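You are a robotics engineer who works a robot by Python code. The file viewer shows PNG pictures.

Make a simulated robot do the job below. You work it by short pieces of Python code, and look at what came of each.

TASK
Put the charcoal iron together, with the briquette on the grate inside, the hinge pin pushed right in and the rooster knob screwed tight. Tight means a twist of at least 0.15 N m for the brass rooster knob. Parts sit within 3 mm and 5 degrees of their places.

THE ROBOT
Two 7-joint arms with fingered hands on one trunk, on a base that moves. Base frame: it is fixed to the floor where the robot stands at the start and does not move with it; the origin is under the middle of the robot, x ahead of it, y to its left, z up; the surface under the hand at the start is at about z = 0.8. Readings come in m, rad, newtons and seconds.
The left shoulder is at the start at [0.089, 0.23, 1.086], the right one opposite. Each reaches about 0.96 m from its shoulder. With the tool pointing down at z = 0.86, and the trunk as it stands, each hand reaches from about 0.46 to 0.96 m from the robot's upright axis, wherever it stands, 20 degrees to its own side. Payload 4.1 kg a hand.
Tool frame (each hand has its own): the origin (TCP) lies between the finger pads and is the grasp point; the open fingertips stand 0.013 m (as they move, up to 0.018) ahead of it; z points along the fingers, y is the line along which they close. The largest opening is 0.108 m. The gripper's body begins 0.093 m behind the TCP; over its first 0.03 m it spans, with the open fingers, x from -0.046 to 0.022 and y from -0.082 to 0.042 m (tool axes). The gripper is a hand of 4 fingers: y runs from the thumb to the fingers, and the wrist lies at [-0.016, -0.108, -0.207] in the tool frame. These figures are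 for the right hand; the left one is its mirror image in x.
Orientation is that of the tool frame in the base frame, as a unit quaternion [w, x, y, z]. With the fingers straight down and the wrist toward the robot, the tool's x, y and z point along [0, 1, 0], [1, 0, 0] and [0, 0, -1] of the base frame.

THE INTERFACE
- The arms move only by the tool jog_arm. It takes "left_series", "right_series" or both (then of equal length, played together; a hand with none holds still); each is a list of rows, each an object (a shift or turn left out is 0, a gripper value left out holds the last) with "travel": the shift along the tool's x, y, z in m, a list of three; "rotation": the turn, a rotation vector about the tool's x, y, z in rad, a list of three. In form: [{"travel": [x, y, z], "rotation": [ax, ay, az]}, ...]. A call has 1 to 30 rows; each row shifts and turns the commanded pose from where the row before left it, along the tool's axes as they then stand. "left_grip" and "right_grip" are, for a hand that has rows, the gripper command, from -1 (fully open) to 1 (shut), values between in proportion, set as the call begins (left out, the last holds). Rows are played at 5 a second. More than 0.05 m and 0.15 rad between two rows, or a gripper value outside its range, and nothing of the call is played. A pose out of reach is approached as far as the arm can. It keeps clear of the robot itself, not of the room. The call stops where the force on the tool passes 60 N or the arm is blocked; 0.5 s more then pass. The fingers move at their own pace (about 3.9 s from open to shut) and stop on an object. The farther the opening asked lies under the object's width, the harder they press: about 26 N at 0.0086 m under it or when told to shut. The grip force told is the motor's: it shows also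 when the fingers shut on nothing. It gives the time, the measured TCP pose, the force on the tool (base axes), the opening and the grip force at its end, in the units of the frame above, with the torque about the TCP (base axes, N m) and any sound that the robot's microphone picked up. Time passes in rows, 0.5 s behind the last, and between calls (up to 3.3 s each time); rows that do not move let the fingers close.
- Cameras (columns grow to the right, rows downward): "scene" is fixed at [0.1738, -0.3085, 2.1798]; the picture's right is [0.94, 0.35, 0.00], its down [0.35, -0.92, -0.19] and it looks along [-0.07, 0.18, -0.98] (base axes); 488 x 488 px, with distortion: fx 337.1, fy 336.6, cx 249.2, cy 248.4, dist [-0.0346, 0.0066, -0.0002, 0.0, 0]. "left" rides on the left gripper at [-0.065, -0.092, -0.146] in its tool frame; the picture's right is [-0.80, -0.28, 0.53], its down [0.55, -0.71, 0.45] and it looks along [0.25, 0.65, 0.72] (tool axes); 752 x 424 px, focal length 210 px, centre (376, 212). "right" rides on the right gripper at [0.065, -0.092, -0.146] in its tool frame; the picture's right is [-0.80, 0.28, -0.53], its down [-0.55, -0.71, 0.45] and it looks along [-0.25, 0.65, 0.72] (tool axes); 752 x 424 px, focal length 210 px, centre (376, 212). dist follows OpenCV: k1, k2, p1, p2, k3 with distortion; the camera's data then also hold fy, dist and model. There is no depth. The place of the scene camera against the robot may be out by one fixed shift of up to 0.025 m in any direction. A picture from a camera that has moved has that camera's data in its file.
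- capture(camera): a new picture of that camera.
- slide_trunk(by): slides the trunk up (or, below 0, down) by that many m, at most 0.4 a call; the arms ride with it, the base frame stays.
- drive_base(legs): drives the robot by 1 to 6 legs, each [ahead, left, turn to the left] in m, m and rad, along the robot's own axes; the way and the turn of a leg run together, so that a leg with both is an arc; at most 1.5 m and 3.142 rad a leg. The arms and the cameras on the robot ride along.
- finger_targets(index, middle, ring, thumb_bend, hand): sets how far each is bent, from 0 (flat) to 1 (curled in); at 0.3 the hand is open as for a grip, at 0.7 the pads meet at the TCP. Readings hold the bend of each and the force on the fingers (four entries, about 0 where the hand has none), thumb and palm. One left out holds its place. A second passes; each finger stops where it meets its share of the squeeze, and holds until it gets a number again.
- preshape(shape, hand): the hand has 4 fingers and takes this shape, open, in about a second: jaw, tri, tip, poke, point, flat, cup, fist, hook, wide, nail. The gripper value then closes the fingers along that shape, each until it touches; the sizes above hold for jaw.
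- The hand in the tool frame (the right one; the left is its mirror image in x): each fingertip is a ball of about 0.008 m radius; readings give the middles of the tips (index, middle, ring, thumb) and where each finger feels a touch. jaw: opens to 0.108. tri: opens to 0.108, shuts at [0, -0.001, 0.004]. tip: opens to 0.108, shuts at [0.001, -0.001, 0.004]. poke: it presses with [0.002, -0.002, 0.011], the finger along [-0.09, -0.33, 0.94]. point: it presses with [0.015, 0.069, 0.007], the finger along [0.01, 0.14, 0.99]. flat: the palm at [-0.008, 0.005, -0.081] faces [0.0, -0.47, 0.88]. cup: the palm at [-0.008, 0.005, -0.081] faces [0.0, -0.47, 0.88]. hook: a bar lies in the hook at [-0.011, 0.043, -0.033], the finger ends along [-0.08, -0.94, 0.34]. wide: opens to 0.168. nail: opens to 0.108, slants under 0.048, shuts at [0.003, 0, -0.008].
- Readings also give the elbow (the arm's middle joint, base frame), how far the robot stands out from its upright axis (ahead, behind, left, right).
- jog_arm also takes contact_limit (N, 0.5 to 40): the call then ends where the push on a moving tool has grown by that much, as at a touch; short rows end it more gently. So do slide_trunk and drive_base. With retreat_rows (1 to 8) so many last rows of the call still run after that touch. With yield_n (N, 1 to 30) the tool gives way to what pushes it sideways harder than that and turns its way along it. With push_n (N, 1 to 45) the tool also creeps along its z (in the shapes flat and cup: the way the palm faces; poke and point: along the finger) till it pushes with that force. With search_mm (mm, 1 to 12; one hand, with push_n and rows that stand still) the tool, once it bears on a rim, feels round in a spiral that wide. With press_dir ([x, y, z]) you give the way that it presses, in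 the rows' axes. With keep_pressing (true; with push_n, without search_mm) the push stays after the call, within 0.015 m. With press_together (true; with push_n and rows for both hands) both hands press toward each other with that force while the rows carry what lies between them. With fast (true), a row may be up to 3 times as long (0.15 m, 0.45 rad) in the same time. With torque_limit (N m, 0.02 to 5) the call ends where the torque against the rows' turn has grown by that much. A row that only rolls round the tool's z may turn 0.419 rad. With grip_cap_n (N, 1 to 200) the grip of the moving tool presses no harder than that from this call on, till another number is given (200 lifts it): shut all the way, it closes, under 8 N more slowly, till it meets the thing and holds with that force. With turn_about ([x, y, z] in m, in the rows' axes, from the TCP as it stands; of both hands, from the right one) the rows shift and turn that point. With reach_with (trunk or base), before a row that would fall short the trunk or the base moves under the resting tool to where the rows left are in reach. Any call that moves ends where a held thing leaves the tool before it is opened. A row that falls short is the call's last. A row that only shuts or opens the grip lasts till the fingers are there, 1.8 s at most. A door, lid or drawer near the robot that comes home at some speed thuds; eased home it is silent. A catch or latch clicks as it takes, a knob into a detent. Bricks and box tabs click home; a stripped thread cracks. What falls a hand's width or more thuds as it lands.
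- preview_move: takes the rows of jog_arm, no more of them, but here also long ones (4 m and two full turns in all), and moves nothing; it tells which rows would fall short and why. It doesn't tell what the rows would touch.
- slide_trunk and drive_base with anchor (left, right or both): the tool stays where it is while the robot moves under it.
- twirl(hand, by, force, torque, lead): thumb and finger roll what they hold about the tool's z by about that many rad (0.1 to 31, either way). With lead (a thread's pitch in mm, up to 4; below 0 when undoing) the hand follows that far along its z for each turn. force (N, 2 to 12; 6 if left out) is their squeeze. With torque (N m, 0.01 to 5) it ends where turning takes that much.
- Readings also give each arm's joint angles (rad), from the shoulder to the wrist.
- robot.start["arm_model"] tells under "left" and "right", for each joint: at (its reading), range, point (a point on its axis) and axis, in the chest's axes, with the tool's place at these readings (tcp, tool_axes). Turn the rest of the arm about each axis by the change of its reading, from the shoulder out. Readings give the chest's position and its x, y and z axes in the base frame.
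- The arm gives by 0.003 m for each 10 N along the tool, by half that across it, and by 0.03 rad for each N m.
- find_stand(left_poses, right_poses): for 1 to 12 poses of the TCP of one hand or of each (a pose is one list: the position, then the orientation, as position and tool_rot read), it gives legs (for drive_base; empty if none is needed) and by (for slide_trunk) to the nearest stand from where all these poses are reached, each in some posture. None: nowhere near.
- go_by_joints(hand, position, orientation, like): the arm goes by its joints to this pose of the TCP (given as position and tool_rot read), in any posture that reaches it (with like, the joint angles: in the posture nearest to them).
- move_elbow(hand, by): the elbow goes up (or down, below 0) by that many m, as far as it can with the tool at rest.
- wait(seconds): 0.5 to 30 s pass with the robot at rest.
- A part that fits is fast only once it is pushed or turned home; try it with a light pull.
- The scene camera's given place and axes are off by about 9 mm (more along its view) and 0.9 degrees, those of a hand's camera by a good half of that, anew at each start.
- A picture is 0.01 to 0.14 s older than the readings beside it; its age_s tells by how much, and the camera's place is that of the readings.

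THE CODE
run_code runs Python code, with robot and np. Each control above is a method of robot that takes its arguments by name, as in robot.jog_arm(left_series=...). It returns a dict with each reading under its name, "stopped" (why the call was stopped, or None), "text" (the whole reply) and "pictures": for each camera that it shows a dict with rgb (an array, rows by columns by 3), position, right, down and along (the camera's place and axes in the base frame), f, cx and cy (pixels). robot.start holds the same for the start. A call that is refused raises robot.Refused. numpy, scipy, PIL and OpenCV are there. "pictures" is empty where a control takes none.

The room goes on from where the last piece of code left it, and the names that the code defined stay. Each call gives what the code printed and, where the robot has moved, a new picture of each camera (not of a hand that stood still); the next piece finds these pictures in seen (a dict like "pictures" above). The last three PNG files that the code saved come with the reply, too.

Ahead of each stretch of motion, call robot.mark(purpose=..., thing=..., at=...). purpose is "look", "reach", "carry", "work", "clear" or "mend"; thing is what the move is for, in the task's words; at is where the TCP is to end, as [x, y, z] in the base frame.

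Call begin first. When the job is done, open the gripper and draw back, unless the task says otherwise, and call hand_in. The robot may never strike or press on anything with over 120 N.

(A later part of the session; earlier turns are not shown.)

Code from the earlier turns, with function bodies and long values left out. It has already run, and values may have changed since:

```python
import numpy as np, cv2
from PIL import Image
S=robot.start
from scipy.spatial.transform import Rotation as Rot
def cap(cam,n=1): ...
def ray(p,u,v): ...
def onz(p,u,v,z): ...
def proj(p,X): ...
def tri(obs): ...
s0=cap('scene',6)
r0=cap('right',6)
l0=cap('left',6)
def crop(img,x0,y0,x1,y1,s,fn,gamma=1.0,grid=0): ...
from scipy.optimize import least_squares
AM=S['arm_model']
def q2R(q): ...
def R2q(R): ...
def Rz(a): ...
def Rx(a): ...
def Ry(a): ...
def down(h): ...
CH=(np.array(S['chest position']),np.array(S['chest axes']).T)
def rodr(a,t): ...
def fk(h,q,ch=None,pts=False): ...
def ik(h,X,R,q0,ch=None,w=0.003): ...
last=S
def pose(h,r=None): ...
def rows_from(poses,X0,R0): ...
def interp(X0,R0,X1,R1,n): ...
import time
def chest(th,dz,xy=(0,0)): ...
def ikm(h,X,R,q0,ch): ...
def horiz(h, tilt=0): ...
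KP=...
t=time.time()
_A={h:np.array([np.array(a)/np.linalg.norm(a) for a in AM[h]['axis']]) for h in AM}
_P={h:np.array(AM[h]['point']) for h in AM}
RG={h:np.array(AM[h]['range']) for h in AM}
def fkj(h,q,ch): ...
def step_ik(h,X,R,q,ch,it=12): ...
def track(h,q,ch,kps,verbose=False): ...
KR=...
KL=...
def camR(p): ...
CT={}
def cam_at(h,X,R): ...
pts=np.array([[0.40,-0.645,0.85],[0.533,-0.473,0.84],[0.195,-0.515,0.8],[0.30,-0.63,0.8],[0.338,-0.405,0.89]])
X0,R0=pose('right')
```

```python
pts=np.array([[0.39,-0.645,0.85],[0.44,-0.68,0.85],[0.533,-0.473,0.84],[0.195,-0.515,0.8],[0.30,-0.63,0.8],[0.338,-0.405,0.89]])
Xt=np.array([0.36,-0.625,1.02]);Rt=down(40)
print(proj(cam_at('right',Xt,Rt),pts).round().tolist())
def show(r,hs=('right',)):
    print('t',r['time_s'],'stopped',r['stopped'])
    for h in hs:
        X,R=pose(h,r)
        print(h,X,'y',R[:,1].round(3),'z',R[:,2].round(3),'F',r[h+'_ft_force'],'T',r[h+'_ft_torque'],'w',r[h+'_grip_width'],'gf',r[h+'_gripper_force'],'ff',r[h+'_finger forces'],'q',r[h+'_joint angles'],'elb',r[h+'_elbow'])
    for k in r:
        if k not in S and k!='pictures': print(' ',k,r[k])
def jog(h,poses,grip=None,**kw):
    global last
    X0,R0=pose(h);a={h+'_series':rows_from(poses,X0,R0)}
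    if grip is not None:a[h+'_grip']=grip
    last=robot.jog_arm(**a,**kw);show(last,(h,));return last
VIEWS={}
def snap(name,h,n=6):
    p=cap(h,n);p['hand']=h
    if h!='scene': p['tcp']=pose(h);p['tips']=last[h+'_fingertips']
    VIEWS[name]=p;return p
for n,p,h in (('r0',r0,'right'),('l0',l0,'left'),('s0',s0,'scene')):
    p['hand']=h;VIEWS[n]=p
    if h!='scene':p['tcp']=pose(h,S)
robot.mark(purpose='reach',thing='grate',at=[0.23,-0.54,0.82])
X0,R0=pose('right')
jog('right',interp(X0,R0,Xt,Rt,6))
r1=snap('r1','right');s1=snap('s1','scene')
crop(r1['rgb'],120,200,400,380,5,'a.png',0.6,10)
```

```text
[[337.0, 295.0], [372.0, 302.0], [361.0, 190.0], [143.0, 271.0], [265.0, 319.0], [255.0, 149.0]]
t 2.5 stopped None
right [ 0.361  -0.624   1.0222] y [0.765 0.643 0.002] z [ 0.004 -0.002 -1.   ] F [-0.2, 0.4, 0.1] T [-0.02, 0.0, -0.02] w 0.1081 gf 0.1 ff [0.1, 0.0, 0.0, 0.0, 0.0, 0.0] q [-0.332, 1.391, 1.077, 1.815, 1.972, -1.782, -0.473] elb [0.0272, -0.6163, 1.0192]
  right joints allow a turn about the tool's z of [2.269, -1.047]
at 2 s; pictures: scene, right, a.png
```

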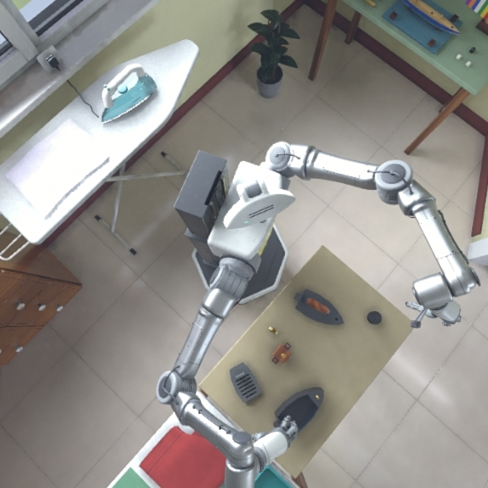

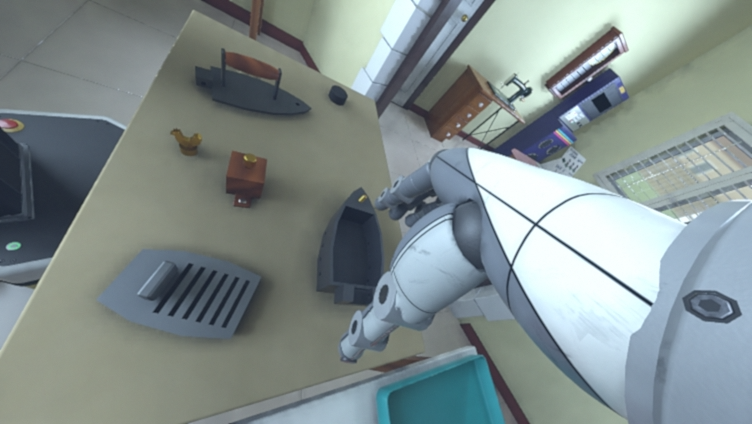

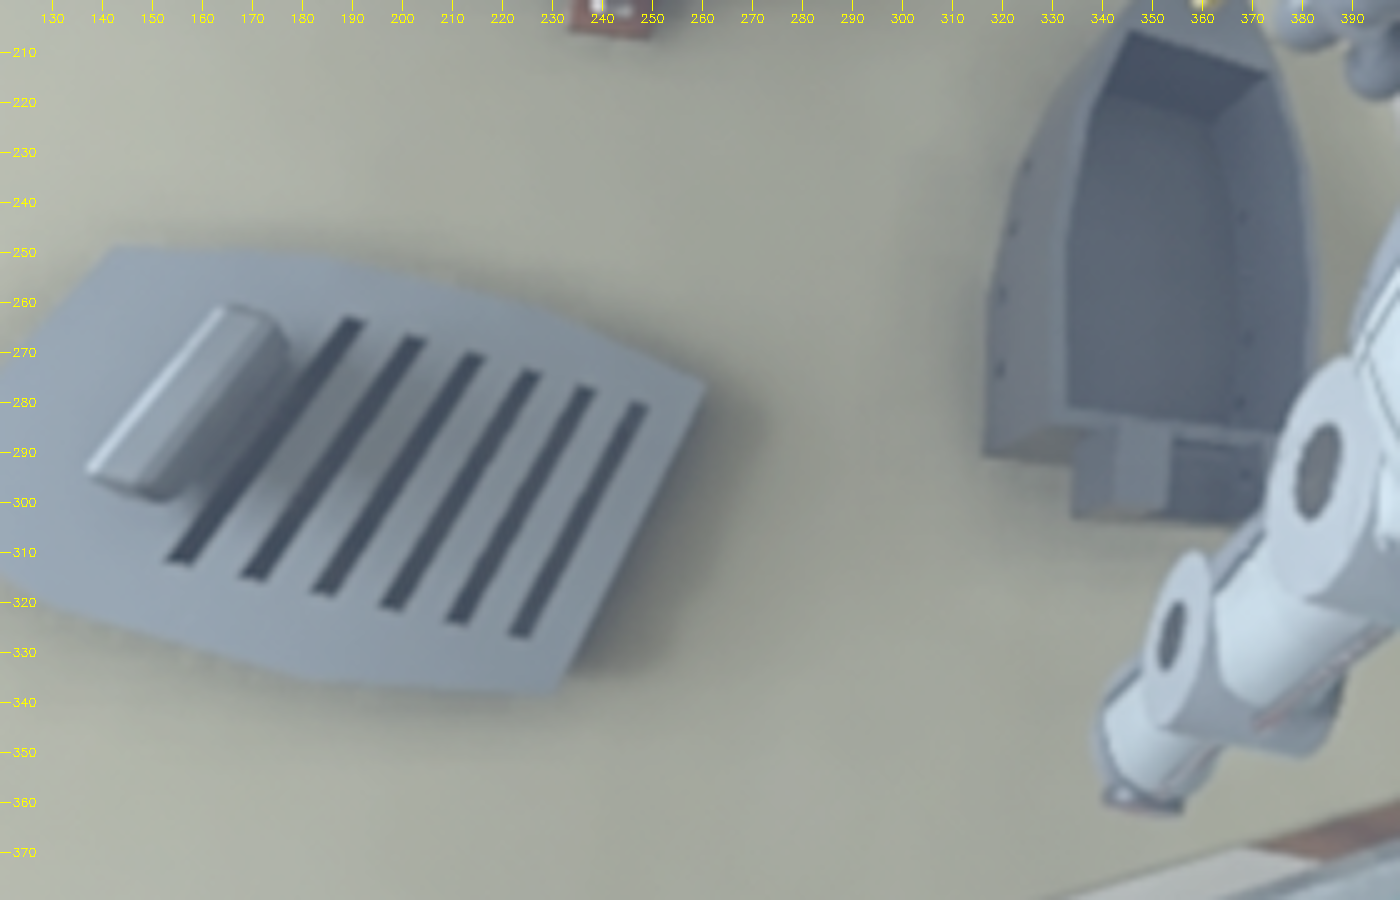

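```python
r1=snap('r1','right',12)
crop(r1['rgb'],160,35,360,215,6,'a.png',0.6,10)
def crop2(img,x0,y0,x1,y1,s,fn,lo=20,hi=140,grid=10):
    a=np.clip((img.astype(float)-lo)/(hi-lo),0,1)*255
    return crop(a.astype(np.uint8),x0,y0,x1,y1,s,fn,1.0,grid)
crop2(r1['rgb'],300,180,400,315,8,'b.png')
crop(s1['rgb'],220,350,335,440,9,'c.png',0.7,10)
```

```text
at 2 s; pictures: a.png, b.png, c.png
```

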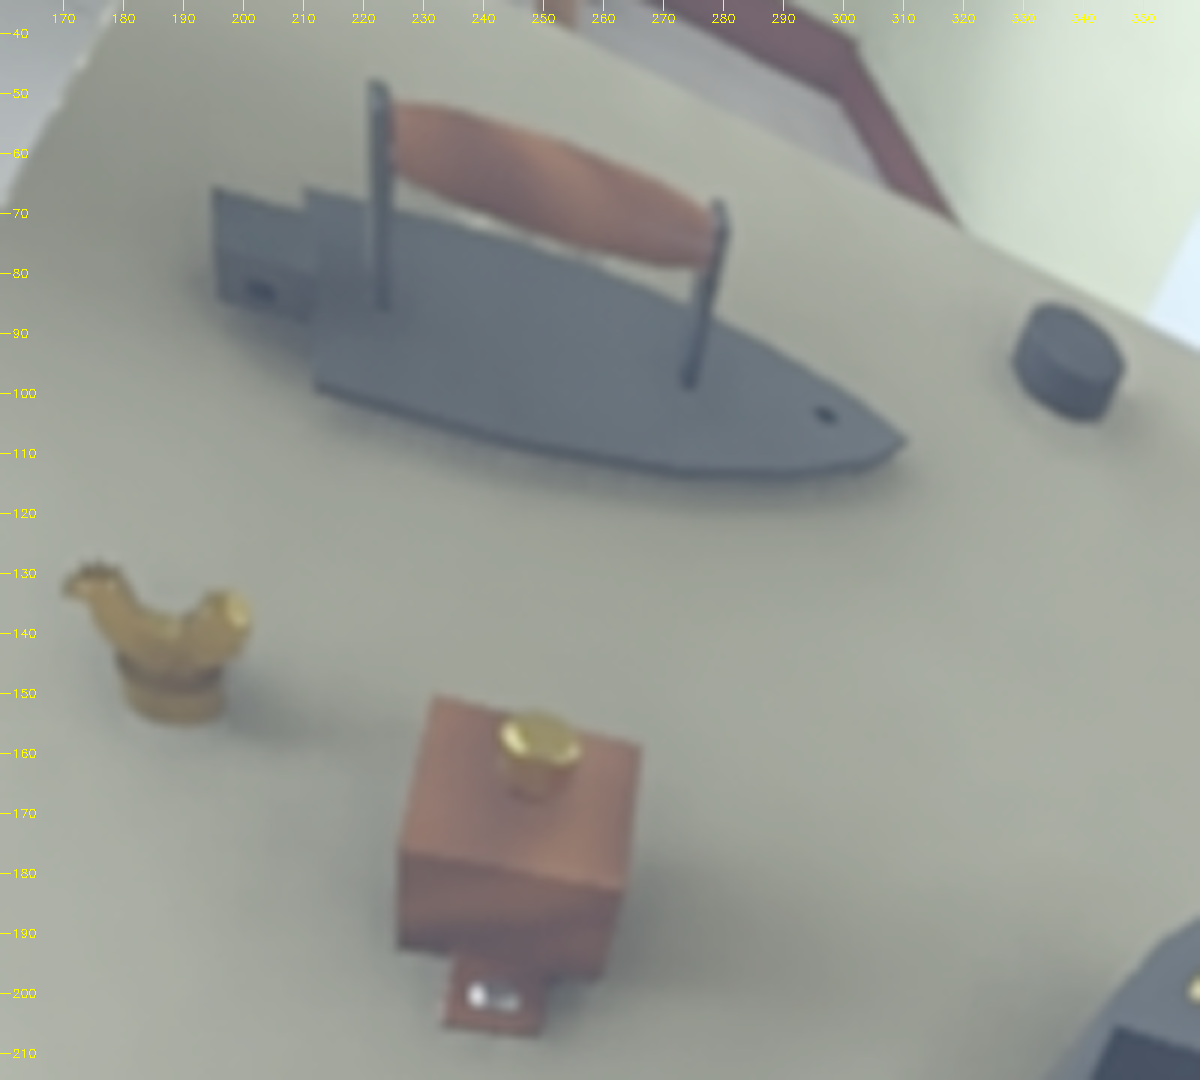

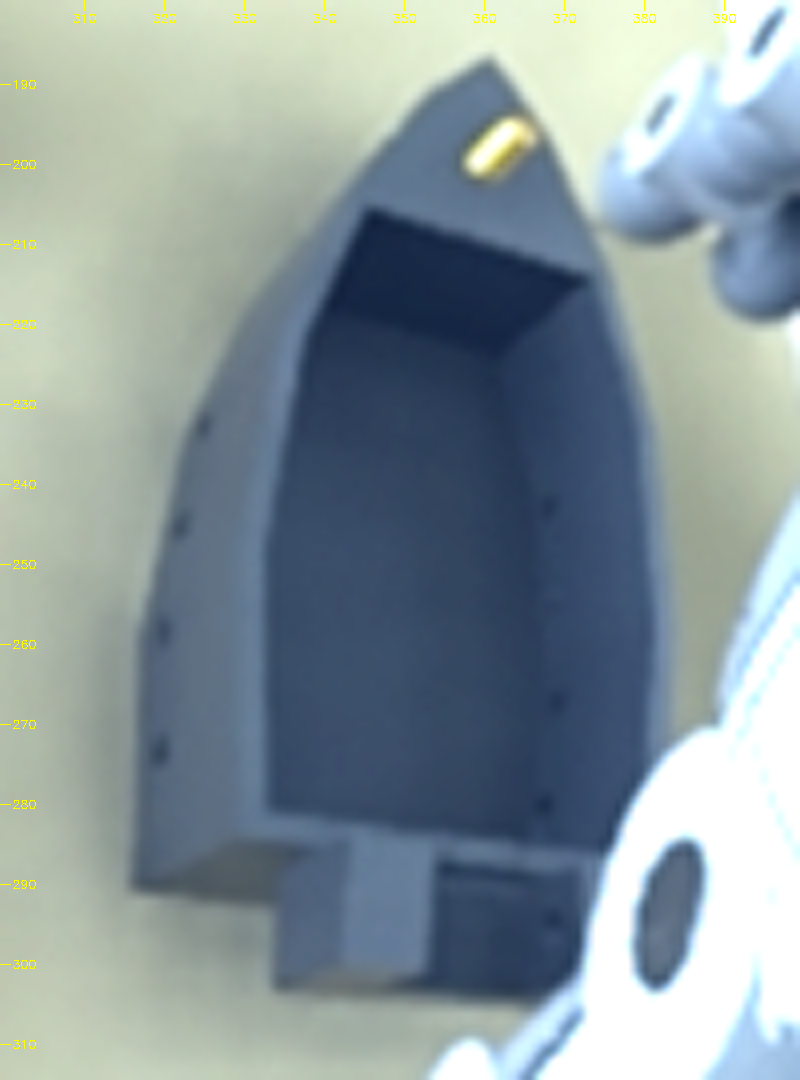

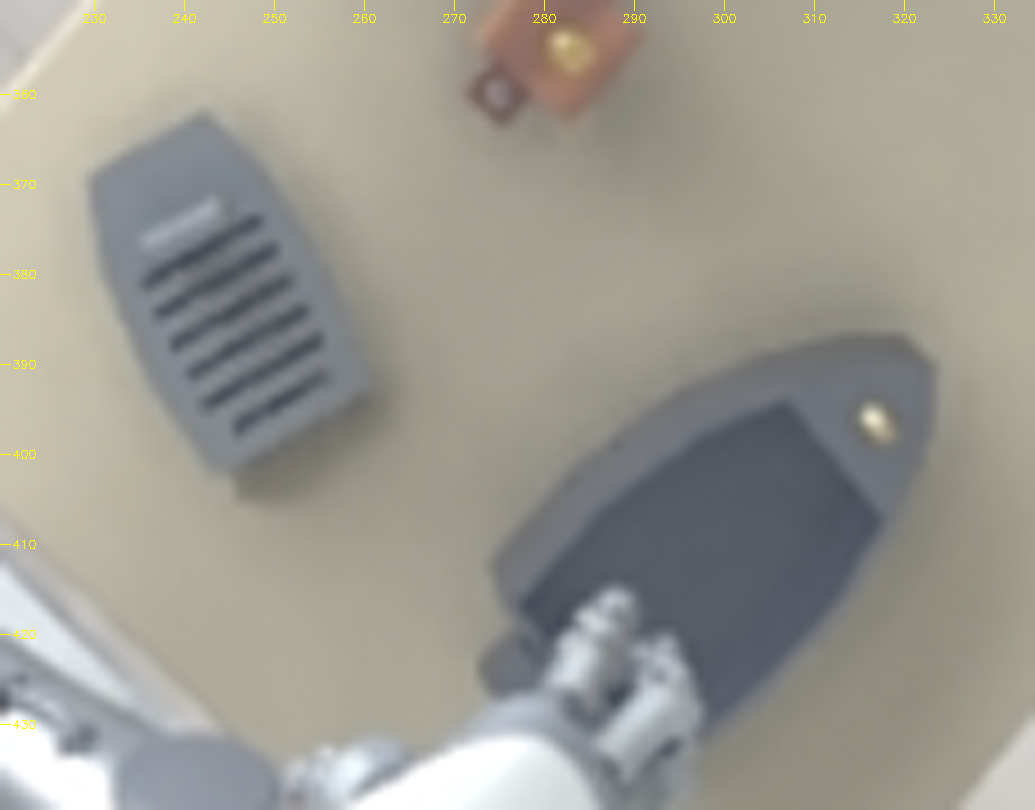

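```python
OBS={
'r0':{'btip':(297.4,236.2),'iFL':(297.9,270.2),'iFR':(325.8,253.6),'oRL':(333.5,348.1),'oRLb':(321.2,347.1),'iRL':(334.1,343.1),'studtop':(308.9,248.2),
 'kA':(182.3,296.3),'kB':(133.8,326.5),'kC':(160.3,358.5),'kD':(206.8,325.3),'fA':(207.3,343.8),'fB':(189.3,359),'pintop':(170,324.3),'gRR':(274.3,386),'lhole':(138.3,175.1),'ltip':(161.7,166.3),'lRR':(10.5,269),'tcorner':(227.3,84.6),'briq':(176.6,111.5)},
'r1':{'lhole':(297,103.5),'ltip':(310.8,107.5),'lRR':(211.8,98.2),'lRL':(210.2,65.7),'kB':(232,150.2),'kA':(266.5,158.8),'kD':(263.3,182.5),'kC':(226,175.8),'fB':(233.2,205.7),'fA':(249.7,207.2),'pintop':(249.7,157.5),
 'btip':(360.9,186.6),'iFL':(345.4,205.3),'iFR':(373.3,214.4),'iRL':(332.9,280.5),'oRLb':(315.9,290.8),'oRL':(330.8,283.9),'studtop':(364.1,196.3),'gRR':(261.1,276.3),'gRL':(230.5,337.9),'gFR':(141.9,248.7),'gFL':(97.5,298),'briq':(339,91.8)},
's0':{'gFR':(242.4,361.8),'gFL':(229.3,369.5),'gRL':(243.9,402.6),'gRR':(260.8,393.2),'iFL':(306.7,394.2),'iFR':(317.6,407.3),'iRL':(277.4,416.9),'btip':(323.4,390.4),'oRLb':(273.9,412.1),'lhole':(335.9,318.6),'ltip':(343.5,322.8),'lRR':(294.7,307.2),'lRL':(305.3,288.2),'pintop':(282.7,354.9),'briq':(374.5,317.3)},
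'l0':{'lhole':(585.5,399),'ltip':(567.5,367.5),'tcorner':(428.5,245.7),'briq':(481.6,311.2)}}
NOM={}
for h,sg in (('right',1),('left',-1)):
    C=np.array([[-0.7992,-0.5475*sg,-0.2481*sg],[0.2837*sg,-0.7074,0.6473],[-0.5299*sg,0.4469,0.7207]])
    NOM[h]=(np.array([0.065*sg,-0.092,-0.146]),Rot.from_matrix(C).as_matrix())
for n in ('r0','r1','l0'):
    p=VIEWS[n];X,R=p['tcp'];print(n,R.T@(p['position']-X),Rot.from_matrix(NOM[p['hand']][1].T@R.T@camR(p)).as_rotvec())
CAL={h:np.zeros(7) for h in ('right','left','scene')}
def corr(p,c=None,d=None):
    c=CAL[p['hand']] if c is None else c
    if d is not None: c=c+np.r_[d,0]
    C=Rot.from_matrix(camR(p)).as_matrix();q=dict(p)
    q['position']=np.array(p['position'])+C@c[:3]
    C=C@Rot.from_rotvec(c[3:6]).as_matrix()
    q['right'],q['down'],q['along']=C.T
    q['f']=p['f']*(1+c[6])
    if 'fy' in p:q['fy']=p['fy']*(1+c[6])
    q['cx']=p['cx']-0.5;q['cy']=p['cy']-0.5
    return q
PT={};DV={};CV={}
def BA(extra=None,verbose=True):
    global PT
    vs=list(OBS);names=sorted({n for v in vs for n in OBS[v] if sum(n in OBS[w] for w in vs)>1})
    X0=np.array([tri([(corr(VIEWS[v]),*OBS[v][n]) for v in vs if n in OBS[v]])[0] for n in names])
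    hs=list(CAL);x0=np.r_[np.concatenate([CAL[h] for h in hs]),np.zeros(6*len(vs)),X0.ravel()]
    idx={v:[i for i,n in enumerate(names) if n in OBS[v]] for v in vs};uv={v:np.array([OBS[v][names[i]] for i in idx[v]]) for v in vs}
    def un(x): return {h:x[7*i:7*i+7] for i,h in enumerate(hs)},x[21:21+6*len(vs)].reshape(-1,6),x[21+6*len(vs):].reshape(-1,3)
    def f(x):
        c,d,X=un(x);r=[]
        for k,v in enumerate(vs):
            p=VIEWS[v];r.append(((proj(corr(p,c[p['hand']],d[k]),X[idx[v]])-uv[v])/0.35).ravel())
        for h in hs: r.append(c[h]/(np.array([.015,.015,.02,.012,.012,.012,.003]) if h=='scene' else np.array([.003,.003,.005,.007,.007,.007,.003])))
        r.append((d/np.array([.0004]*3+[.0012]*3)).ravel())
        if extra: r.append(np.array(extra(dict(zip(names,X)),c)))
        return np.concatenate(r)
    s=least_squares(f,x0,loss='soft_l1',f_scale=2.0,x_scale=0.001)
    c,d,X=un(s.x);cov=np.linalg.inv(s.jac.T@s.jac);sc,sd,sX=un(np.sqrt(np.diag(cov)))
    for h in hs: CAL[h]=c[h];print(h,c[h],'+-',sc[h])
    for k,v in enumerate(vs):
        DV[v]=d[k];CV[v]=corr(VIEWS[v],None,d[k]);e=proj(CV[v],X[idx[v]])-uv[v]
        print(v,'rms',np.sqrt((e**2).mean()).round(2),[(names[i],x.round(1).tolist()) for i,x in zip(idx[v],e) if np.abs(x).max()>0.8])
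    PT=dict(zip(names,X))
    if verbose:
        for n,x,sx in zip(names,X,sX):
            if not n.startswith('_'): print(n,x,(sx*1000).round(1))
BA()
```

```text
r0 [ 0.0659 -0.09   -0.146 ] [ 0. -0.  0.]
r1 [ 0.0649 -0.0914 -0.1455] [ 0.0012  0.0018 -0.0015]
l0 [-0.0658 -0.0914 -0.1455] [ 0.0014 -0.0055  0.0007]
right [ 0.0016 -0.0044  0.0067 -0.0058  0.0014 -0.0036  0.0023] +- [0.0025 0.0025 0.0036 0.0041 0.0042 0.0046 0.0029]
left [ 0.0014  0.0021 -0.0015 -0.0049  0.0024 -0.0005 -0.0005] +- [0.0029 0.0028 0.0037 0.0061 0.0062 0.0054 0.003 ]
scene [-0.0068 -0.0023 -0.0117  0.0037  0.0021  0.0062 -0.0004] +- [0.0096 0.0103 0.0093 0.0075 0.0069 0.0052 0.003 ]
r0 rms 0.15 []
r1 rms 0.18 []
s0 rms 0.19 []
l0 rms 0.06 []
briq [ 0.6457 -0.1445  0.8226] [3.3 3.9 5.8]
btip [ 0.5289 -0.4751  0.8596] [1.9 1.8 4.9]
fA [ 0.3356 -0.4542  0.7999] [2.1 2.1 4.9]
fB [ 0.3134 -0.4464  0.799 ] [2.2 2.2 4.9]
gFL [ 0.171  -0.5354  0.8092] [3.  2.3 5.5]
gFR [ 0.2083 -0.4907  0.8075] [2.8 2.4 5.3]
gRL [ 0.267  -0.6324  0.8019] [2.3 1.8 8.5]
gRR [ 0.3183 -0.5731  0.8122] [2.  1.7 5. ]
iFL [ 0.4737 -0.5089  0.8597] [1.7 1.7 4.7]
iFR [ 0.5276 -0.5396  0.8587] [1.8 1.6 4.9]
iRL [ 0.3967 -0.6229  0.8595] [1.6 1.5 4.8]
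kA [ 0.3733 -0.3913  0.8463] [2.1 2.3 4.6]
kB [ 0.3269 -0.3733  0.8464] [2.3 2.5 4.6]
kC [ 0.3085 -0.4208  0.8479] [2.3 2.2 4.5]
kD [ 0.354  -0.4407  0.852 ] [2.  2.1 4.6]
lRL [ 0.3484 -0.1293  0.806 ] [3.1 4.3 5.2]
lRR [ 0.3335 -0.2177  0.8034] [2.8 3.5 5.1]
lhole [ 0.503  -0.2035  0.8099] [2.6 3.5 5.1]
ltip [ 0.5378 -0.2092  0.8079] [2.6 3.5 5.3]
oRL [ 0.3903 -0.6255  0.8607] [1.7 1.5 4.8]
oRLb [ 0.39   -0.6253  0.799 ] [1.8 1.6 5.3]
pintop [ 0.3413 -0.4069  0.8712] [2.1 2.2 4.4]
studtop [ 0.5133 -0.5039  0.8735] [1.8 1.7 4.7]
tcorner [ 0.8269 -0.1119  0.7922] [6.  5.  7.9]
at 2 s; pictures: none, as the robot has not moved
```

```python
rng=np.random.default_rng(0)
def best(h,X,R,ch,n=8):
    b=None
    for k in range(n):
        q0=np.array(S[h+'_joint angles']) if k==0 else np.array([rng.uniform(-.5,1.8),rng.uniform(.3,1.5),rng.uniform(-1,1),1.6,rng.uniform(-2,2),-1.2 if h=='right' else 1.2,rng.uniform(-2,2)])
        q,e,m,j,P=step_ik(h,np.array(X),R,q0,ch,45)
        if e<0.001 and (q[5]<0)==(h=='right') and (b is None or m>b[0]): b=(m,j,q,P)
    return b
KP=[('right','g139',[0.22,-0.538,0.822],down(139)),('right','g60',[0.48,-0.56,0.83],down(60)),('right','briq',[0.646,-0.145,0.812],down(40)),
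('right','pin60',[0.341,-0.407,0.865],down(60)@Ry(45)),('right','pinH',[0.334,-0.61,0.852],down(60)@Ry(-45)),
('right','roo',[0.277,-0.332,0.83],down(78))]+[('right','st%d'%a,[0.513,-0.504,0.89],down(a)) for a in (140,110,60,0,-50,-90)]+[
('left','l1',[0.42,-0.19,0.86],down(-99)),('left','l1b',[0.44,-0.38,1.0],down(-65)),('left','l2',[0.465,-0.588,0.915],down(-30))]
print(down(60)@Ry(-45))
for th,dz in ((-30,0.12),(-38,0.12),(-34,0.2)):
    ch=chest(th,dz);print(th,dz)
    for h,n,X,R in KP:
        b=best(h,X,R,ch)
        print('  ',n,None if b is None else (round(b[0],2),int(b[1]),b[2].round(2),b[3][3].round(2)))
```

```text
[[-0.6124  0.5     0.6124]
 [ 0.3536  0.866  -0.3536]
 [-0.7071  0.     -0.7071]]
-30 0.12
   g139 (np.float64(0.48), 6, array([ 1.19,  1.24, -1.48,  1.9 ,  2.04, -1.52, -2.16]), array([ 0.01, -0.63,  1.19]))
   g60 (np.float64(0.74), 6, array([ 1.  ,  0.84, -0.89,  1.28,  1.83, -1.26, -1.11]), array([ 0.11, -0.58,  1.08]))
   briq (np.float64(0.66), 2, array([ 1.38,  0.26, -1.55,  1.37,  1.24, -0.64,  0.3 ]), array([ 0.3 , -0.41,  1.11]))
   pin60 (np.float64(0.49), 6, array([ 1.  ,  0.9 , -1.04,  1.51,  2.28, -1.52, -0.59]), array([ 0.09, -0.59,  1.08]))
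   pinH (np.float64(0.45), 4, array([ 0.09,  0.8 ,  0.02,  2.06,  1.29, -1.1 , -1.46]), array([-0.14, -0.51,  0.91]))
   roo (np.float64(0.16), 4, array([ 0.56,  1.  , -0.75,  2.35,  1.53, -1.26, -0.67]), array([-0.04, -0.59,  1.01]))
   st140 (np.float64(0.05), 6, array([ 1.48,  0.37, -1.43,  0.53,  2.06, -1.96, -2.48]), array([ 0.29, -0.44,  1.16]))
   st110 (np.float64(0.29), 6, array([ 1.4 ,  0.57, -1.28,  0.81,  2.15, -1.72, -1.92]), array([ 0.24, -0.51,  1.16]))
   st60 (np.float64(0.82), 6, array([ 1.16,  0.86, -1.03,  1.39,  1.9 , -1.19, -0.94]), array([ 0.13, -0.59,  1.12]))
   st0 (np.float64(0.68), 4, array([ 0.87,  0.86, -0.86,  1.83,  0.91, -1.13,  0.52]), array([ 0.07, -0.59,  1.05]))
   st-50 (np.float64(0.51), 6, array([ 1.1 ,  0.84, -1.23,  1.86,  0.66, -1.5 ,  1.63]), array([ 0.12, -0.58,  1.1 ]))
   st-90 (np.float64(0.45), 6, array([ 1.56,  0.73, -1.77,  1.72,  1.16, -1.56,  2.44]), array([ 0.21, -0.54,  1.22]))
   l1 (np.float64(0.47), 4, array([ 1.77,  0.85, -2.04,  2.04, -2.05,  0.27, -2.46]), array([0.56, 0.12, 1.3 ]))
   l1b (np.float64(0.85), 4, array([ 1.77,  0.59, -1.51,  1.66, -1.85,  0.95, -2.14]), array([0.54, 0.02, 1.3 ]))
   l2 (np.float64(0.17), 2, array([ 1.69, -0.23, -1.32,  0.35, -2.07,  1.12, -2.1 ]), array([ 0.35, -0.19,  1.18]))
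-38 0.12
   g139 (np.float64(0.47), 6, array([ 1.33,  1.04, -1.58,  1.77,  2.07, -1.53, -2.2 ]), array([ 0.01, -0.61,  1.19]))
   g60 (np.float64(0.76), 6, array([ 1.19,  0.64, -1.08,  1.06,  1.93, -1.25, -1.22]), array([ 0.12, -0.56,  1.1 ]))
   briq (np.float64(0.44), 2, array([ 1.36,  0.03, -1.43,  1.17,  1.32, -0.73,  0.07]), array([ 0.27, -0.38,  1.09]))
   pin60 (np.float64(0.43), 6, array([ 1.12,  0.69, -1.12,  1.35,  2.28, -1.58, -0.63]), array([ 0.09, -0.57,  1.08]))
   pinH (np.float64(0.53), 4, array([ 0.29,  0.77, -0.19,  1.98,  1.28, -1.08, -1.46]), array([-0.15, -0.51,  0.92]))
   roo (np.float64(0.26), 4, array([ 0.75,  0.88, -0.93,  2.25,  1.56, -1.24, -0.7 ]), array([-0.04, -0.58,  1.02]))
   st140 None
   st110 None
   st60 (np.float64(0.73), 6, array([ 1.23,  0.61, -1.01,  1.2 ,  1.85, -1.27, -1.01]), array([ 0.13, -0.55,  1.11]))
   st0 (np.float64(0.82), 6, array([ 0.94,  0.63, -0.84,  1.69,  0.89, -1.19,  0.4 ]), array([ 0.07, -0.55,  1.02]))
   st-50 (np.float64(0.54), 6, array([ 1.18,  0.65, -1.27,  1.73,  0.66, -1.47,  1.56]), array([ 0.11, -0.56,  1.09]))
   st-90 (np.float64(0.13), 6, array([ 0.86, -0.19, -0.2 ,  1.23, -0.56, -1.87,  1.21]), array([ 0.21, -0.31,  0.94]))
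   l1 (np.float64(0.36), 4, array([ 1.48,  1.13, -1.76,  2.15, -2.03,  0.49, -2.63]), array([0.6 , 0.16, 1.24]))
   l1b (np.float64(0.72), 4, array([ 1.74,  0.76, -1.51,  1.79, -1.9 ,  1.  , -2.05]), array([0.56, 0.  , 1.3 ]))
   l2 (np.float64(0.45), 2, array([ 1.67,  0.05, -1.49,  0.7 , -2.  ,  1.18, -1.88]), array([ 0.42, -0.2 ,  1.2 ]))
-34 0.2
   g139 (np.float64(0.53), 6, array([ 1.12,  1.04, -1.53,  1.73,  1.94, -1.47, -2.22]), array([ 0.02, -0.62,  1.21]))
   g60 (np.float64(0.82), 6, array([ 1.05,  0.65, -1.04,  1.01,  1.87, -1.19, -1.3 ]), array([ 0.13, -0.55,  1.13]))
   briq (np.float64(0.44), 2, array([ 1.2 ,  0.04, -1.42,  1.09,  1.2 , -0.68,  0.02]), array([ 0.27, -0.36,  1.11]))
   pin60 (np.float64(0.48), 6, array([ 1.  ,  0.7 , -1.13,  1.29,  2.2 , -1.53, -0.74]), array([ 0.1 , -0.56,  1.12]))
   pinH (np.float64(0.62), 4, array([ 0.14,  0.71, -0.14,  1.89,  1.26, -1.02, -1.63]), array([-0.14, -0.48,  0.97]))
   roo (np.float64(0.34), 4, array([ 0.41,  0.74, -0.72,  2.17,  1.35, -1.41, -0.85]), array([-0.06, -0.52,  1.  ]))
   st140 None
   st110 None
   st60 (np.float64(0.8), 6, array([ 1.08,  0.64, -0.98,  1.2 ,  1.77, -1.21, -1.06]), array([ 0.14, -0.55,  1.15]))
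   st0 (np.float64(0.85), 6, array([ 0.73,  0.59, -0.73,  1.65,  0.75, -1.15,  0.31]), array([ 0.07, -0.53,  1.04]))
   st-50 (np.float64(0.58), 6, array([ 0.96,  0.64, -1.19,  1.68,  0.48, -1.43,  1.53]), array([ 0.11, -0.55,  1.1 ]))
   st-90 (np.float64(0.44), 6, array([ 1.38,  0.56, -1.68,  1.54,  0.99, -1.56,  2.38]), array([ 0.2 , -0.52,  1.22]))
   l1 (np.float64(0.5), 4, array([ 1.43,  0.92, -1.86,  2.01, -2.26,  0.41, -2.48]), array([0.59, 0.13, 1.28]))
   l1b (np.float64(0.8), 4, array([ 1.72,  0.6 , -1.66,  1.72, -2.02,  0.86, -1.95]), array([ 0.55, -0.01,  1.35]))
   l2 (np.float64(0.22), 2, array([ 1.56, -0.18, -1.44,  0.4 , -2.1 ,  1.05, -1.99]), array([ 0.37, -0.2 ,  1.22]))
at 2 s; pictures: none, as the robot has not moved
```

```python
sc=CV['s0']
for z in (0.2,0.3):
    print([ (np.round(np.linalg.norm(onz(sc,u,v,z)[:2]),3)) for u,v in [(287,255),(278,286),(243,303),(205,285),(193,253),(274,224)]])
print([onz(sc,u,v,1.35) for u,v in [(198,150),(175,205)]],[onz(sc,u,v,0.85) for u,v in [(195,60),(160,130),(100,185)]])
print('table',[onz(sc,u,v,0.8) for u,v in [(322.5,245.5),(413,328),(295.5,477),(198,385)]])
crop(s1['rgb'],130,120,360,420,4,'a.png',0.8,20)
```

```text
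[np.float64(0.28), np.float64(0.289), np.float64(0.283), np.float64(0.273), np.float64(0.285), np.float64(0.283)]
[np.float64(0.269), np.float64(0.287), np.float64(0.286), np.float64(0.269), np.float64(0.268), np.float64(0.259)]
[array([-0.1137,  0.0526,  1.35  ]), array([-0.1111, -0.1135,  1.35  ])] [array([-0.4664,  0.6844,  0.85  ]), array([-0.474 ,  0.2994,  0.85  ]), array([-0.6117, -0.0249,  0.85  ])]
table [array([0.3607, 0.0675, 0.8   ]), array([ 0.8132, -0.1297,  0.8   ]), array([ 0.5439, -0.8145,  0.8   ]), array([ 0.0771, -0.6345,  0.8   ])]
at 2 s; pictures: a.png
```

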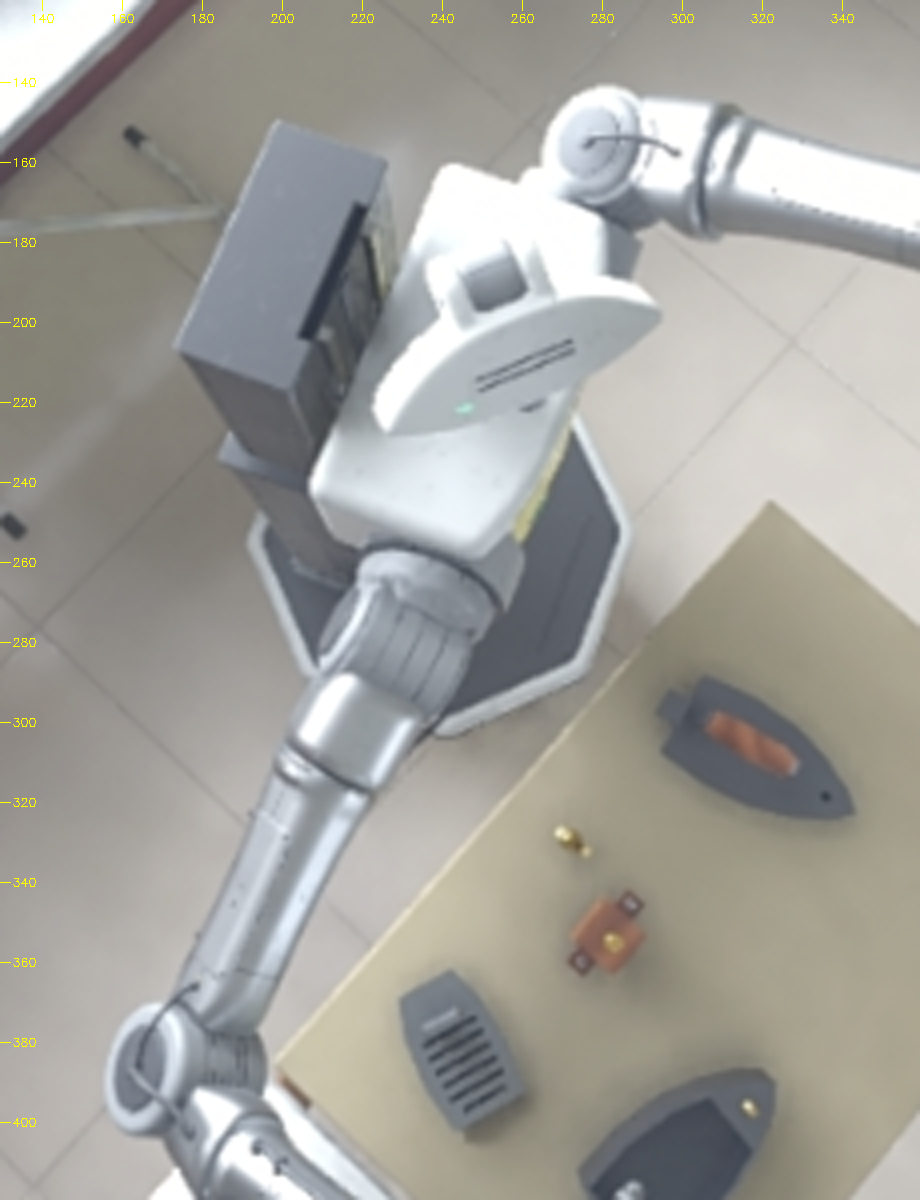

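```python
robot.mark(purpose='reach',thing='grate',at=[0.22,-0.54,0.825])
last=robot.slide_trunk(by=0.13,anchor='right');show(last,('right','left'))
if not last['stopped']:
    last=robot.drive_base(legs=[[0,0,float(np.radians(-33))]],anchor='both');show(last,('right','left'))
print(last['text'])
```

```text
t 4.9 stopped None
right [ 0.3615 -0.6245  1.0216] y [0.765 0.643 0.001] z [ 0.002 -0.001 -1.   ] F [-0.1, 0.4, -0.5] T [0.04, 0.01, -0.01] w 0.1081 gf 0.0 ff [0.0, 0.1, 0.1, 0.1, 0.1, 0.0] q [-0.386, 1.183, 0.908, 1.932, 1.808, -1.639, -0.599] elb [-0.0054, -0.5999, 1.0751]
left [ 0.6774 -0.1214  1.2728] y [ 1.     0.    -0.003] z [-0.003  0.    -1.   ] F [-0.4, 0.0, 0.1] T [-0.03, -0.02, -0.03] w 0.1077 gf 0.2 ff [0.1, 0.0, 0.0, 0.1, 0.0, 0.0] q [2.059, 0.417, -1.262, 0.93, -1.716, 1.522, -2.185] elb [0.4211, 0.1876, 1.4033]
t 10.3 stopped None
right [ 0.3518 -0.6272  1.0218] y [0.775 0.632 0.   ] z [ 0.  0. -1.] F [0.4, 0.2, 0.1] T [0.02, -0.03, 0.03] w 0.1081 gf 0.0 ff [0.0, 0.0, 0.0, 0.0, 0.0, 0.0] q [0.808, 1.019, -0.291, 1.709, 1.684, -1.576, -0.581] elb [-0.0285, -0.6128, 1.094]
left [ 0.6762 -0.1311  1.2741] y [ 1.    -0.014  0.001] z [ 0.001 -0.001 -1.   ] F [0.8, 0.3, 0.4] T [0.01, -0.01, 0.01] w 0.1077 gf 0.0 ff [0.0, 0.1, 0.1, 0.1, 0.0, 0.0] q [1.953, 1.216, -1.328, 1.531, -1.733, 1.73, -1.911] elb [0.534, 0.2118, 1.3959]
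time_s: 10.3
left_position: [0.6762, -0.1311, 1.2741]
left_tool_rot: [0.001, 0.712, 0.702, 0.0]
left_ft_force: [0.8, 0.3, 0.4]
left_ft_torque: [0.01, -0.01, 0.01]
left_grip_width: 0.1077
left_gripper_force: 0.0
left_shape: jaw
left_bend: [0.3, 0.3, 0.3, 0.3]
left_finger forces: [0.0, 0.1, 0.1, 0.1, 0.0, 0.0]
left_fingertips: [[-0.0089, 0.0614, 0.0037], [0.0097, 0.0618, 0.0042], [0.0278, 0.0622, -0.0007], [0.0069, -0.0609, 0.0023]]
left_joint angles: [1.953, 1.216, -1.328, 1.531, -1.733, 1.73, -1.911]
left_elbow: [0.534, 0.2118, 1.3959]
right_position: [0.3518, -0.6272, 1.0218]
right_tool_rot: [0.0, 0.429, 0.903, 0.0]
right_ft_force: [0.4, 0.2, 0.1]
right_ft_torque: [0.02, -0.03, 0.03]
right_grip_width: 0.1081
right_gripper_force: 0.0
right_shape: jaw
right_bend: [0.3, 0.3, 0.3, 0.3]
right_finger forces: [0.0, 0.0, 0.0, 0.0, 0.0, 0.0]
right_fingertips: [[0.0089, 0.0614, 0.0035], [-0.0106, 0.0622, 0.0044], [-0.0277, 0.0617, -0.0002], [-0.0072, -0.0614, 0.0019]]
right_joint angles: [0.808, 1.019, -0.291, 1.709, 1.684, -1.576, -0.581]
right_elbow: [-0.0285, -0.6128, 1.094]
trunk travel left (down, up): [-0.693, 0.247]
robot x, y, heading: [-0.0011, 0.0005, -0.592]
stands out: [0.702, 0.289, 0.548, 0.61]
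chest position: [0.0046, -0.0029, 1.1866]
chest axes: [[0.8305, -0.5571, -0.0042], [0.5571, 0.8305, 0.0003], [0.0033, -0.0026, 1.0]]
at 10 s; pictures: scene, right, left
```

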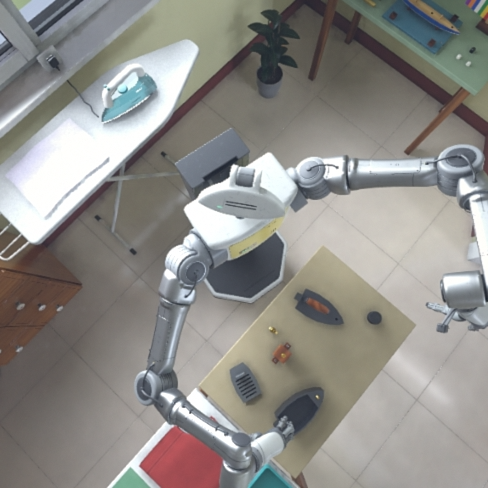

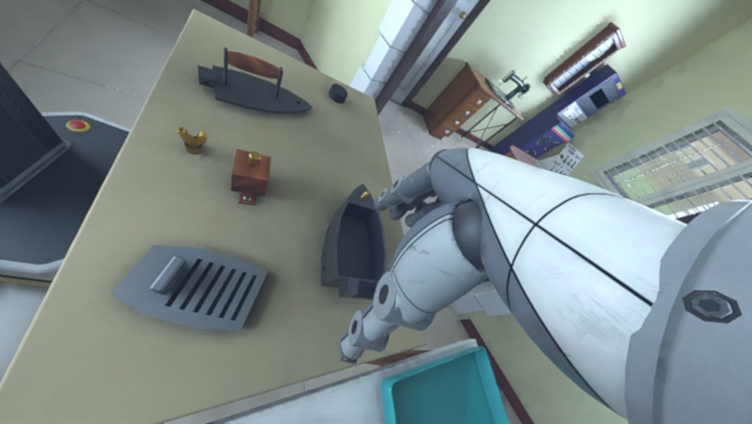

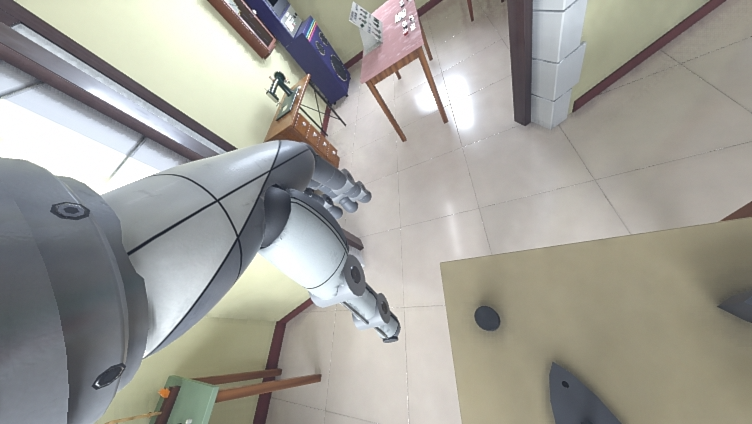

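```python
CHN=(np.array(last['chest position']),np.array(last['chest axes']).T)
r2=snap('r2','right',8);l2=snap('l2','left',8)
def overlay(p,box,s,fn,pts=None,lines=None,lo=0,hi=200,grid=10,cp=None,names=True,gamma=0.8):
    x0,y0,x1,y1=box;cp=cp or corr(p)
    a=(np.clip((p['rgb'].astype(float)-lo)/(hi-lo),0,1)*255).astype(np.uint8)
    a=crop(a,x0,y0,x1,y1,s,fn,gamma,grid).copy()
    T=lambda X:((proj(cp,X)-[x0,y0]+0.5)*s)
    for n,X in (pts or {}).items():
        if n.startswith('_') or (np.array(X)-cp['position'])@cp['along']<0.01: continue
        u,v=T(X)[0];cv2.drawMarker(a,(int(u),int(v)),(255,0,0),cv2.MARKER_CROSS,7,1)
        if names: cv2.putText(a,n,(int(u)+5,int(v)-5),0,0.4,(255,0,0),1)
    for L in (lines or []):
        cv2.polylines(a,[(T(np.array(L))*16).astype(np.int32)],False,(0,255,0),1,cv2.LINE_AA,4)
    Image.fromarray(a).save(fn)
overlay(r2,(100,40,400,345),4,'a.png',PT)
c1=CV['r1']
print(tri([(c1,139.5,294.5),(sc,235.4,376.8)]),tri([(c1,166.5,261),(sc,243.8,372.2)]))
overlay(l2,(430,230,752,424),4,'b.png',PT)
```

```text
(array([ 0.2028, -0.5494,  0.8278]), [2.448379569749872e-05, 2.4483795697446333e-05]) (array([ 0.2277, -0.5214,  0.8314]), [0.0007467354970074975, 0.0007467354970075137])
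at 10 s; pictures: a.png, b.png
```

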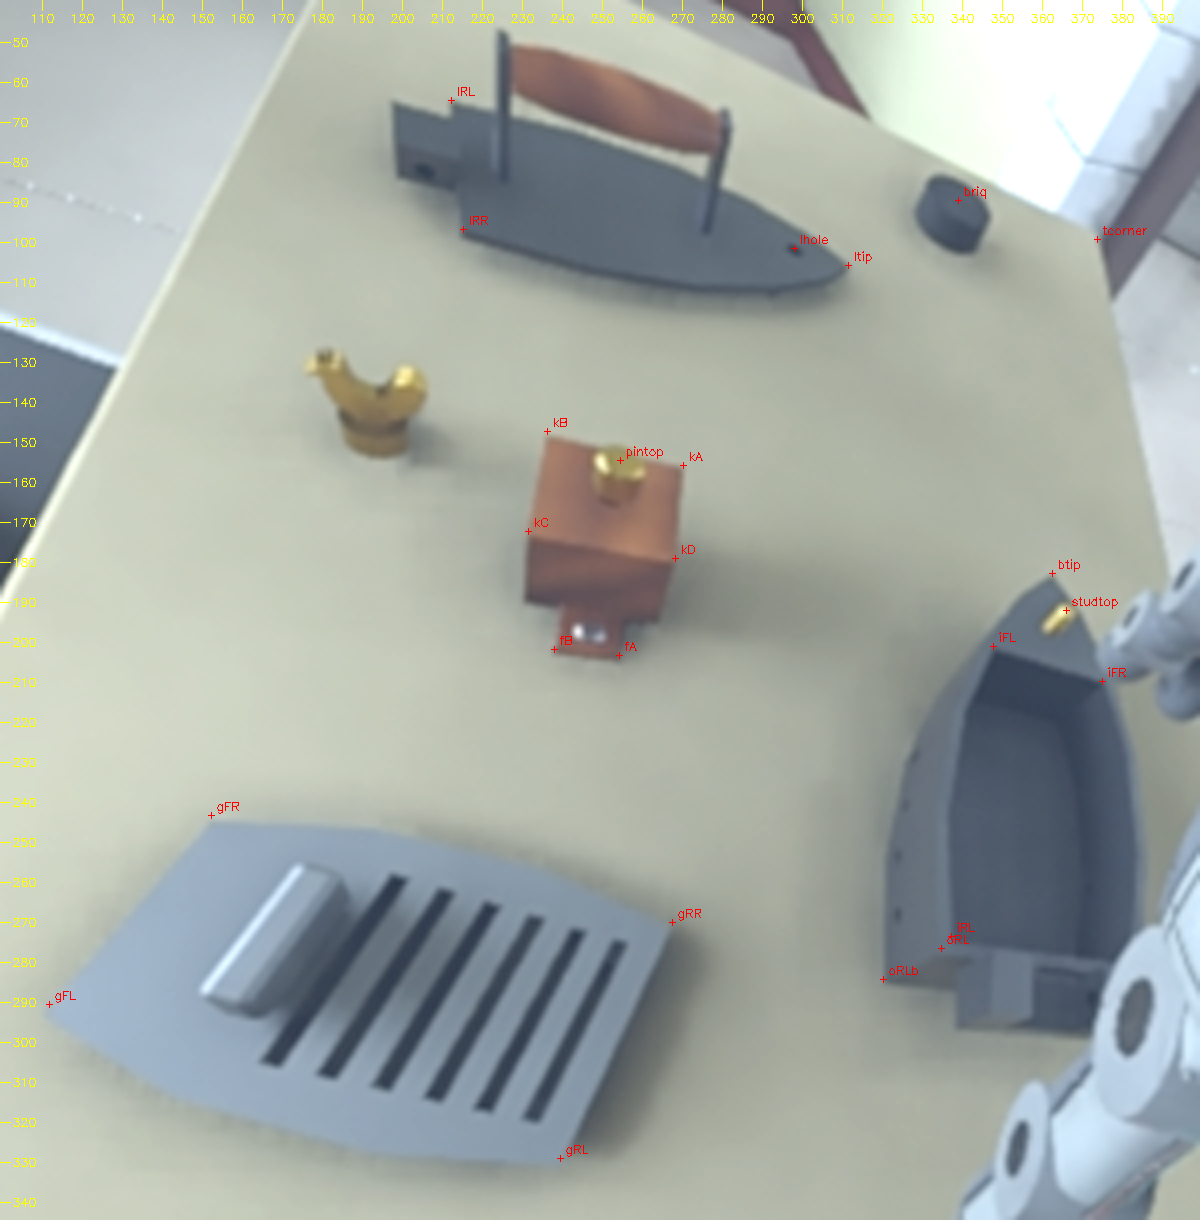

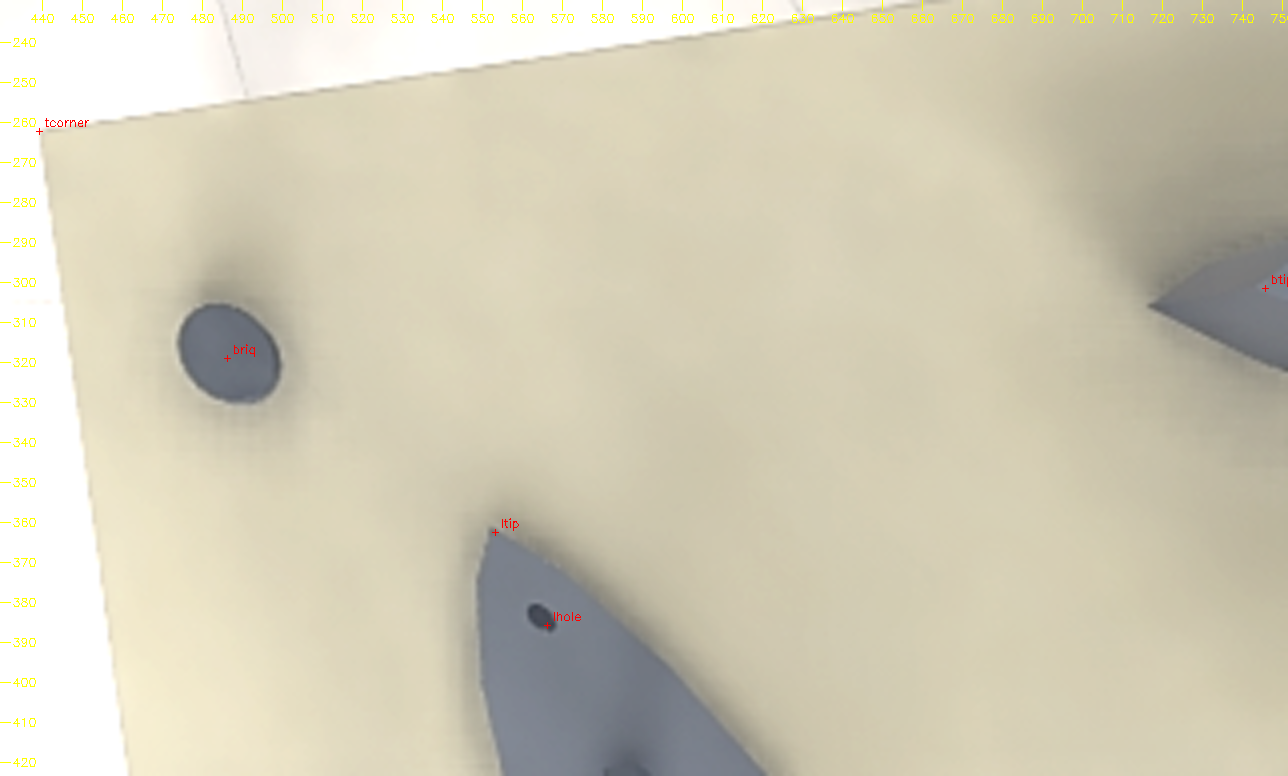

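```python
def G(w): return float(np.clip(1-2*w/0.108,-1,1))
def prev(h,poses):
    X0,R0=pose(h);t=robot.preview_move(**{h+'_series':rows_from(poses,X0,R0)})['text'];print(t);return 'every row is in reach' in t
X0,R0=pose('right')
Xa=np.array([0.275,-0.578,0.955]);Ra=down(92);Xb=np.array([0.216,-0.536,0.872]);Rb=down(139)
if prev('right',interp(X0,R0,Xa,Ra,7)+interp(Xa,Ra,Xb,Rb,7)+[(Xb-[0,0,0.05],Rb)]):
    last=robot.preshape(shape='tri',hand='right');print(last['right_fingertips'])
    jog('right',interp(*pose('right'),Xa,Ra,7),G(0.04))
    r3=snap('r3','right',8)
    jog('right',interp(*pose('right'),Xb,Rb,7))
    r4=snap('r4','right',8);print(last['right_fingertips'])
    overlay(r3,(200,100,480,340),4,'a.png',PT)
    overlay(r4,(220,130,480,370),4,'b.png',PT)
```

```text
every row is in reach
right fingertips at the last pose, as now bent (base frame): [[0.164, -0.505, 0.817], [0.175, -0.49, 0.817], [0.187, -0.477, 0.821], [0.266, -0.573, 0.82]]
[[0.0102, 0.0608, 0.0039], [-0.0106, 0.0622, 0.0044], [-0.0262, -0.0085, -0.0542], [-0.0072, -0.0614, 0.0019]]
t 13.1 stopped None
right [ 0.2739 -0.5793  0.9554] y [-0.038  0.999 -0.   ] z [ 0.004  0.    -1.   ] F [0.1, -0.6, 0.5] T [-0.02, -0.01, 0.02] w 0.0391 gf 0.1 ff [0.0, 0.0, 0.0, 0.0, 0.1, 0.1] q [0.836, 1.114, -0.552, 1.728, 2.039, -1.784, -1.384] elb [-0.0448, -0.6222, 1.1135]
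  right joints allow a turn about the tool's z of [3.84, -1.92]
t 15.1 stopped None
right [ 0.2162 -0.5355  0.8734] y [-0.758  0.652 -0.002] z [ 0.001 -0.002 -1.   ] F [0.9, 0.4, 0.0] T [0.01, 0.02, 0.04] w 0.0413 gf 0.0 ff [0.0, 0.0, 0.1, 0.0, 0.0, 0.1] q [0.997, 1.161, -1.063, 1.925, 1.988, -1.798, -2.025] elb [-0.0275, -0.6249, 1.1479]
  right joints allow a turn about the tool's z of [4.538, -1.396]
[[0.009, 0.0271, 0.0031], [-0.0097, 0.0264, 0.004], [-0.027, -0.0077, -0.0598], [-0.0022, -0.0276, 0.0031]]
at 15 s; pictures: scene, right, a.png, b.png
```

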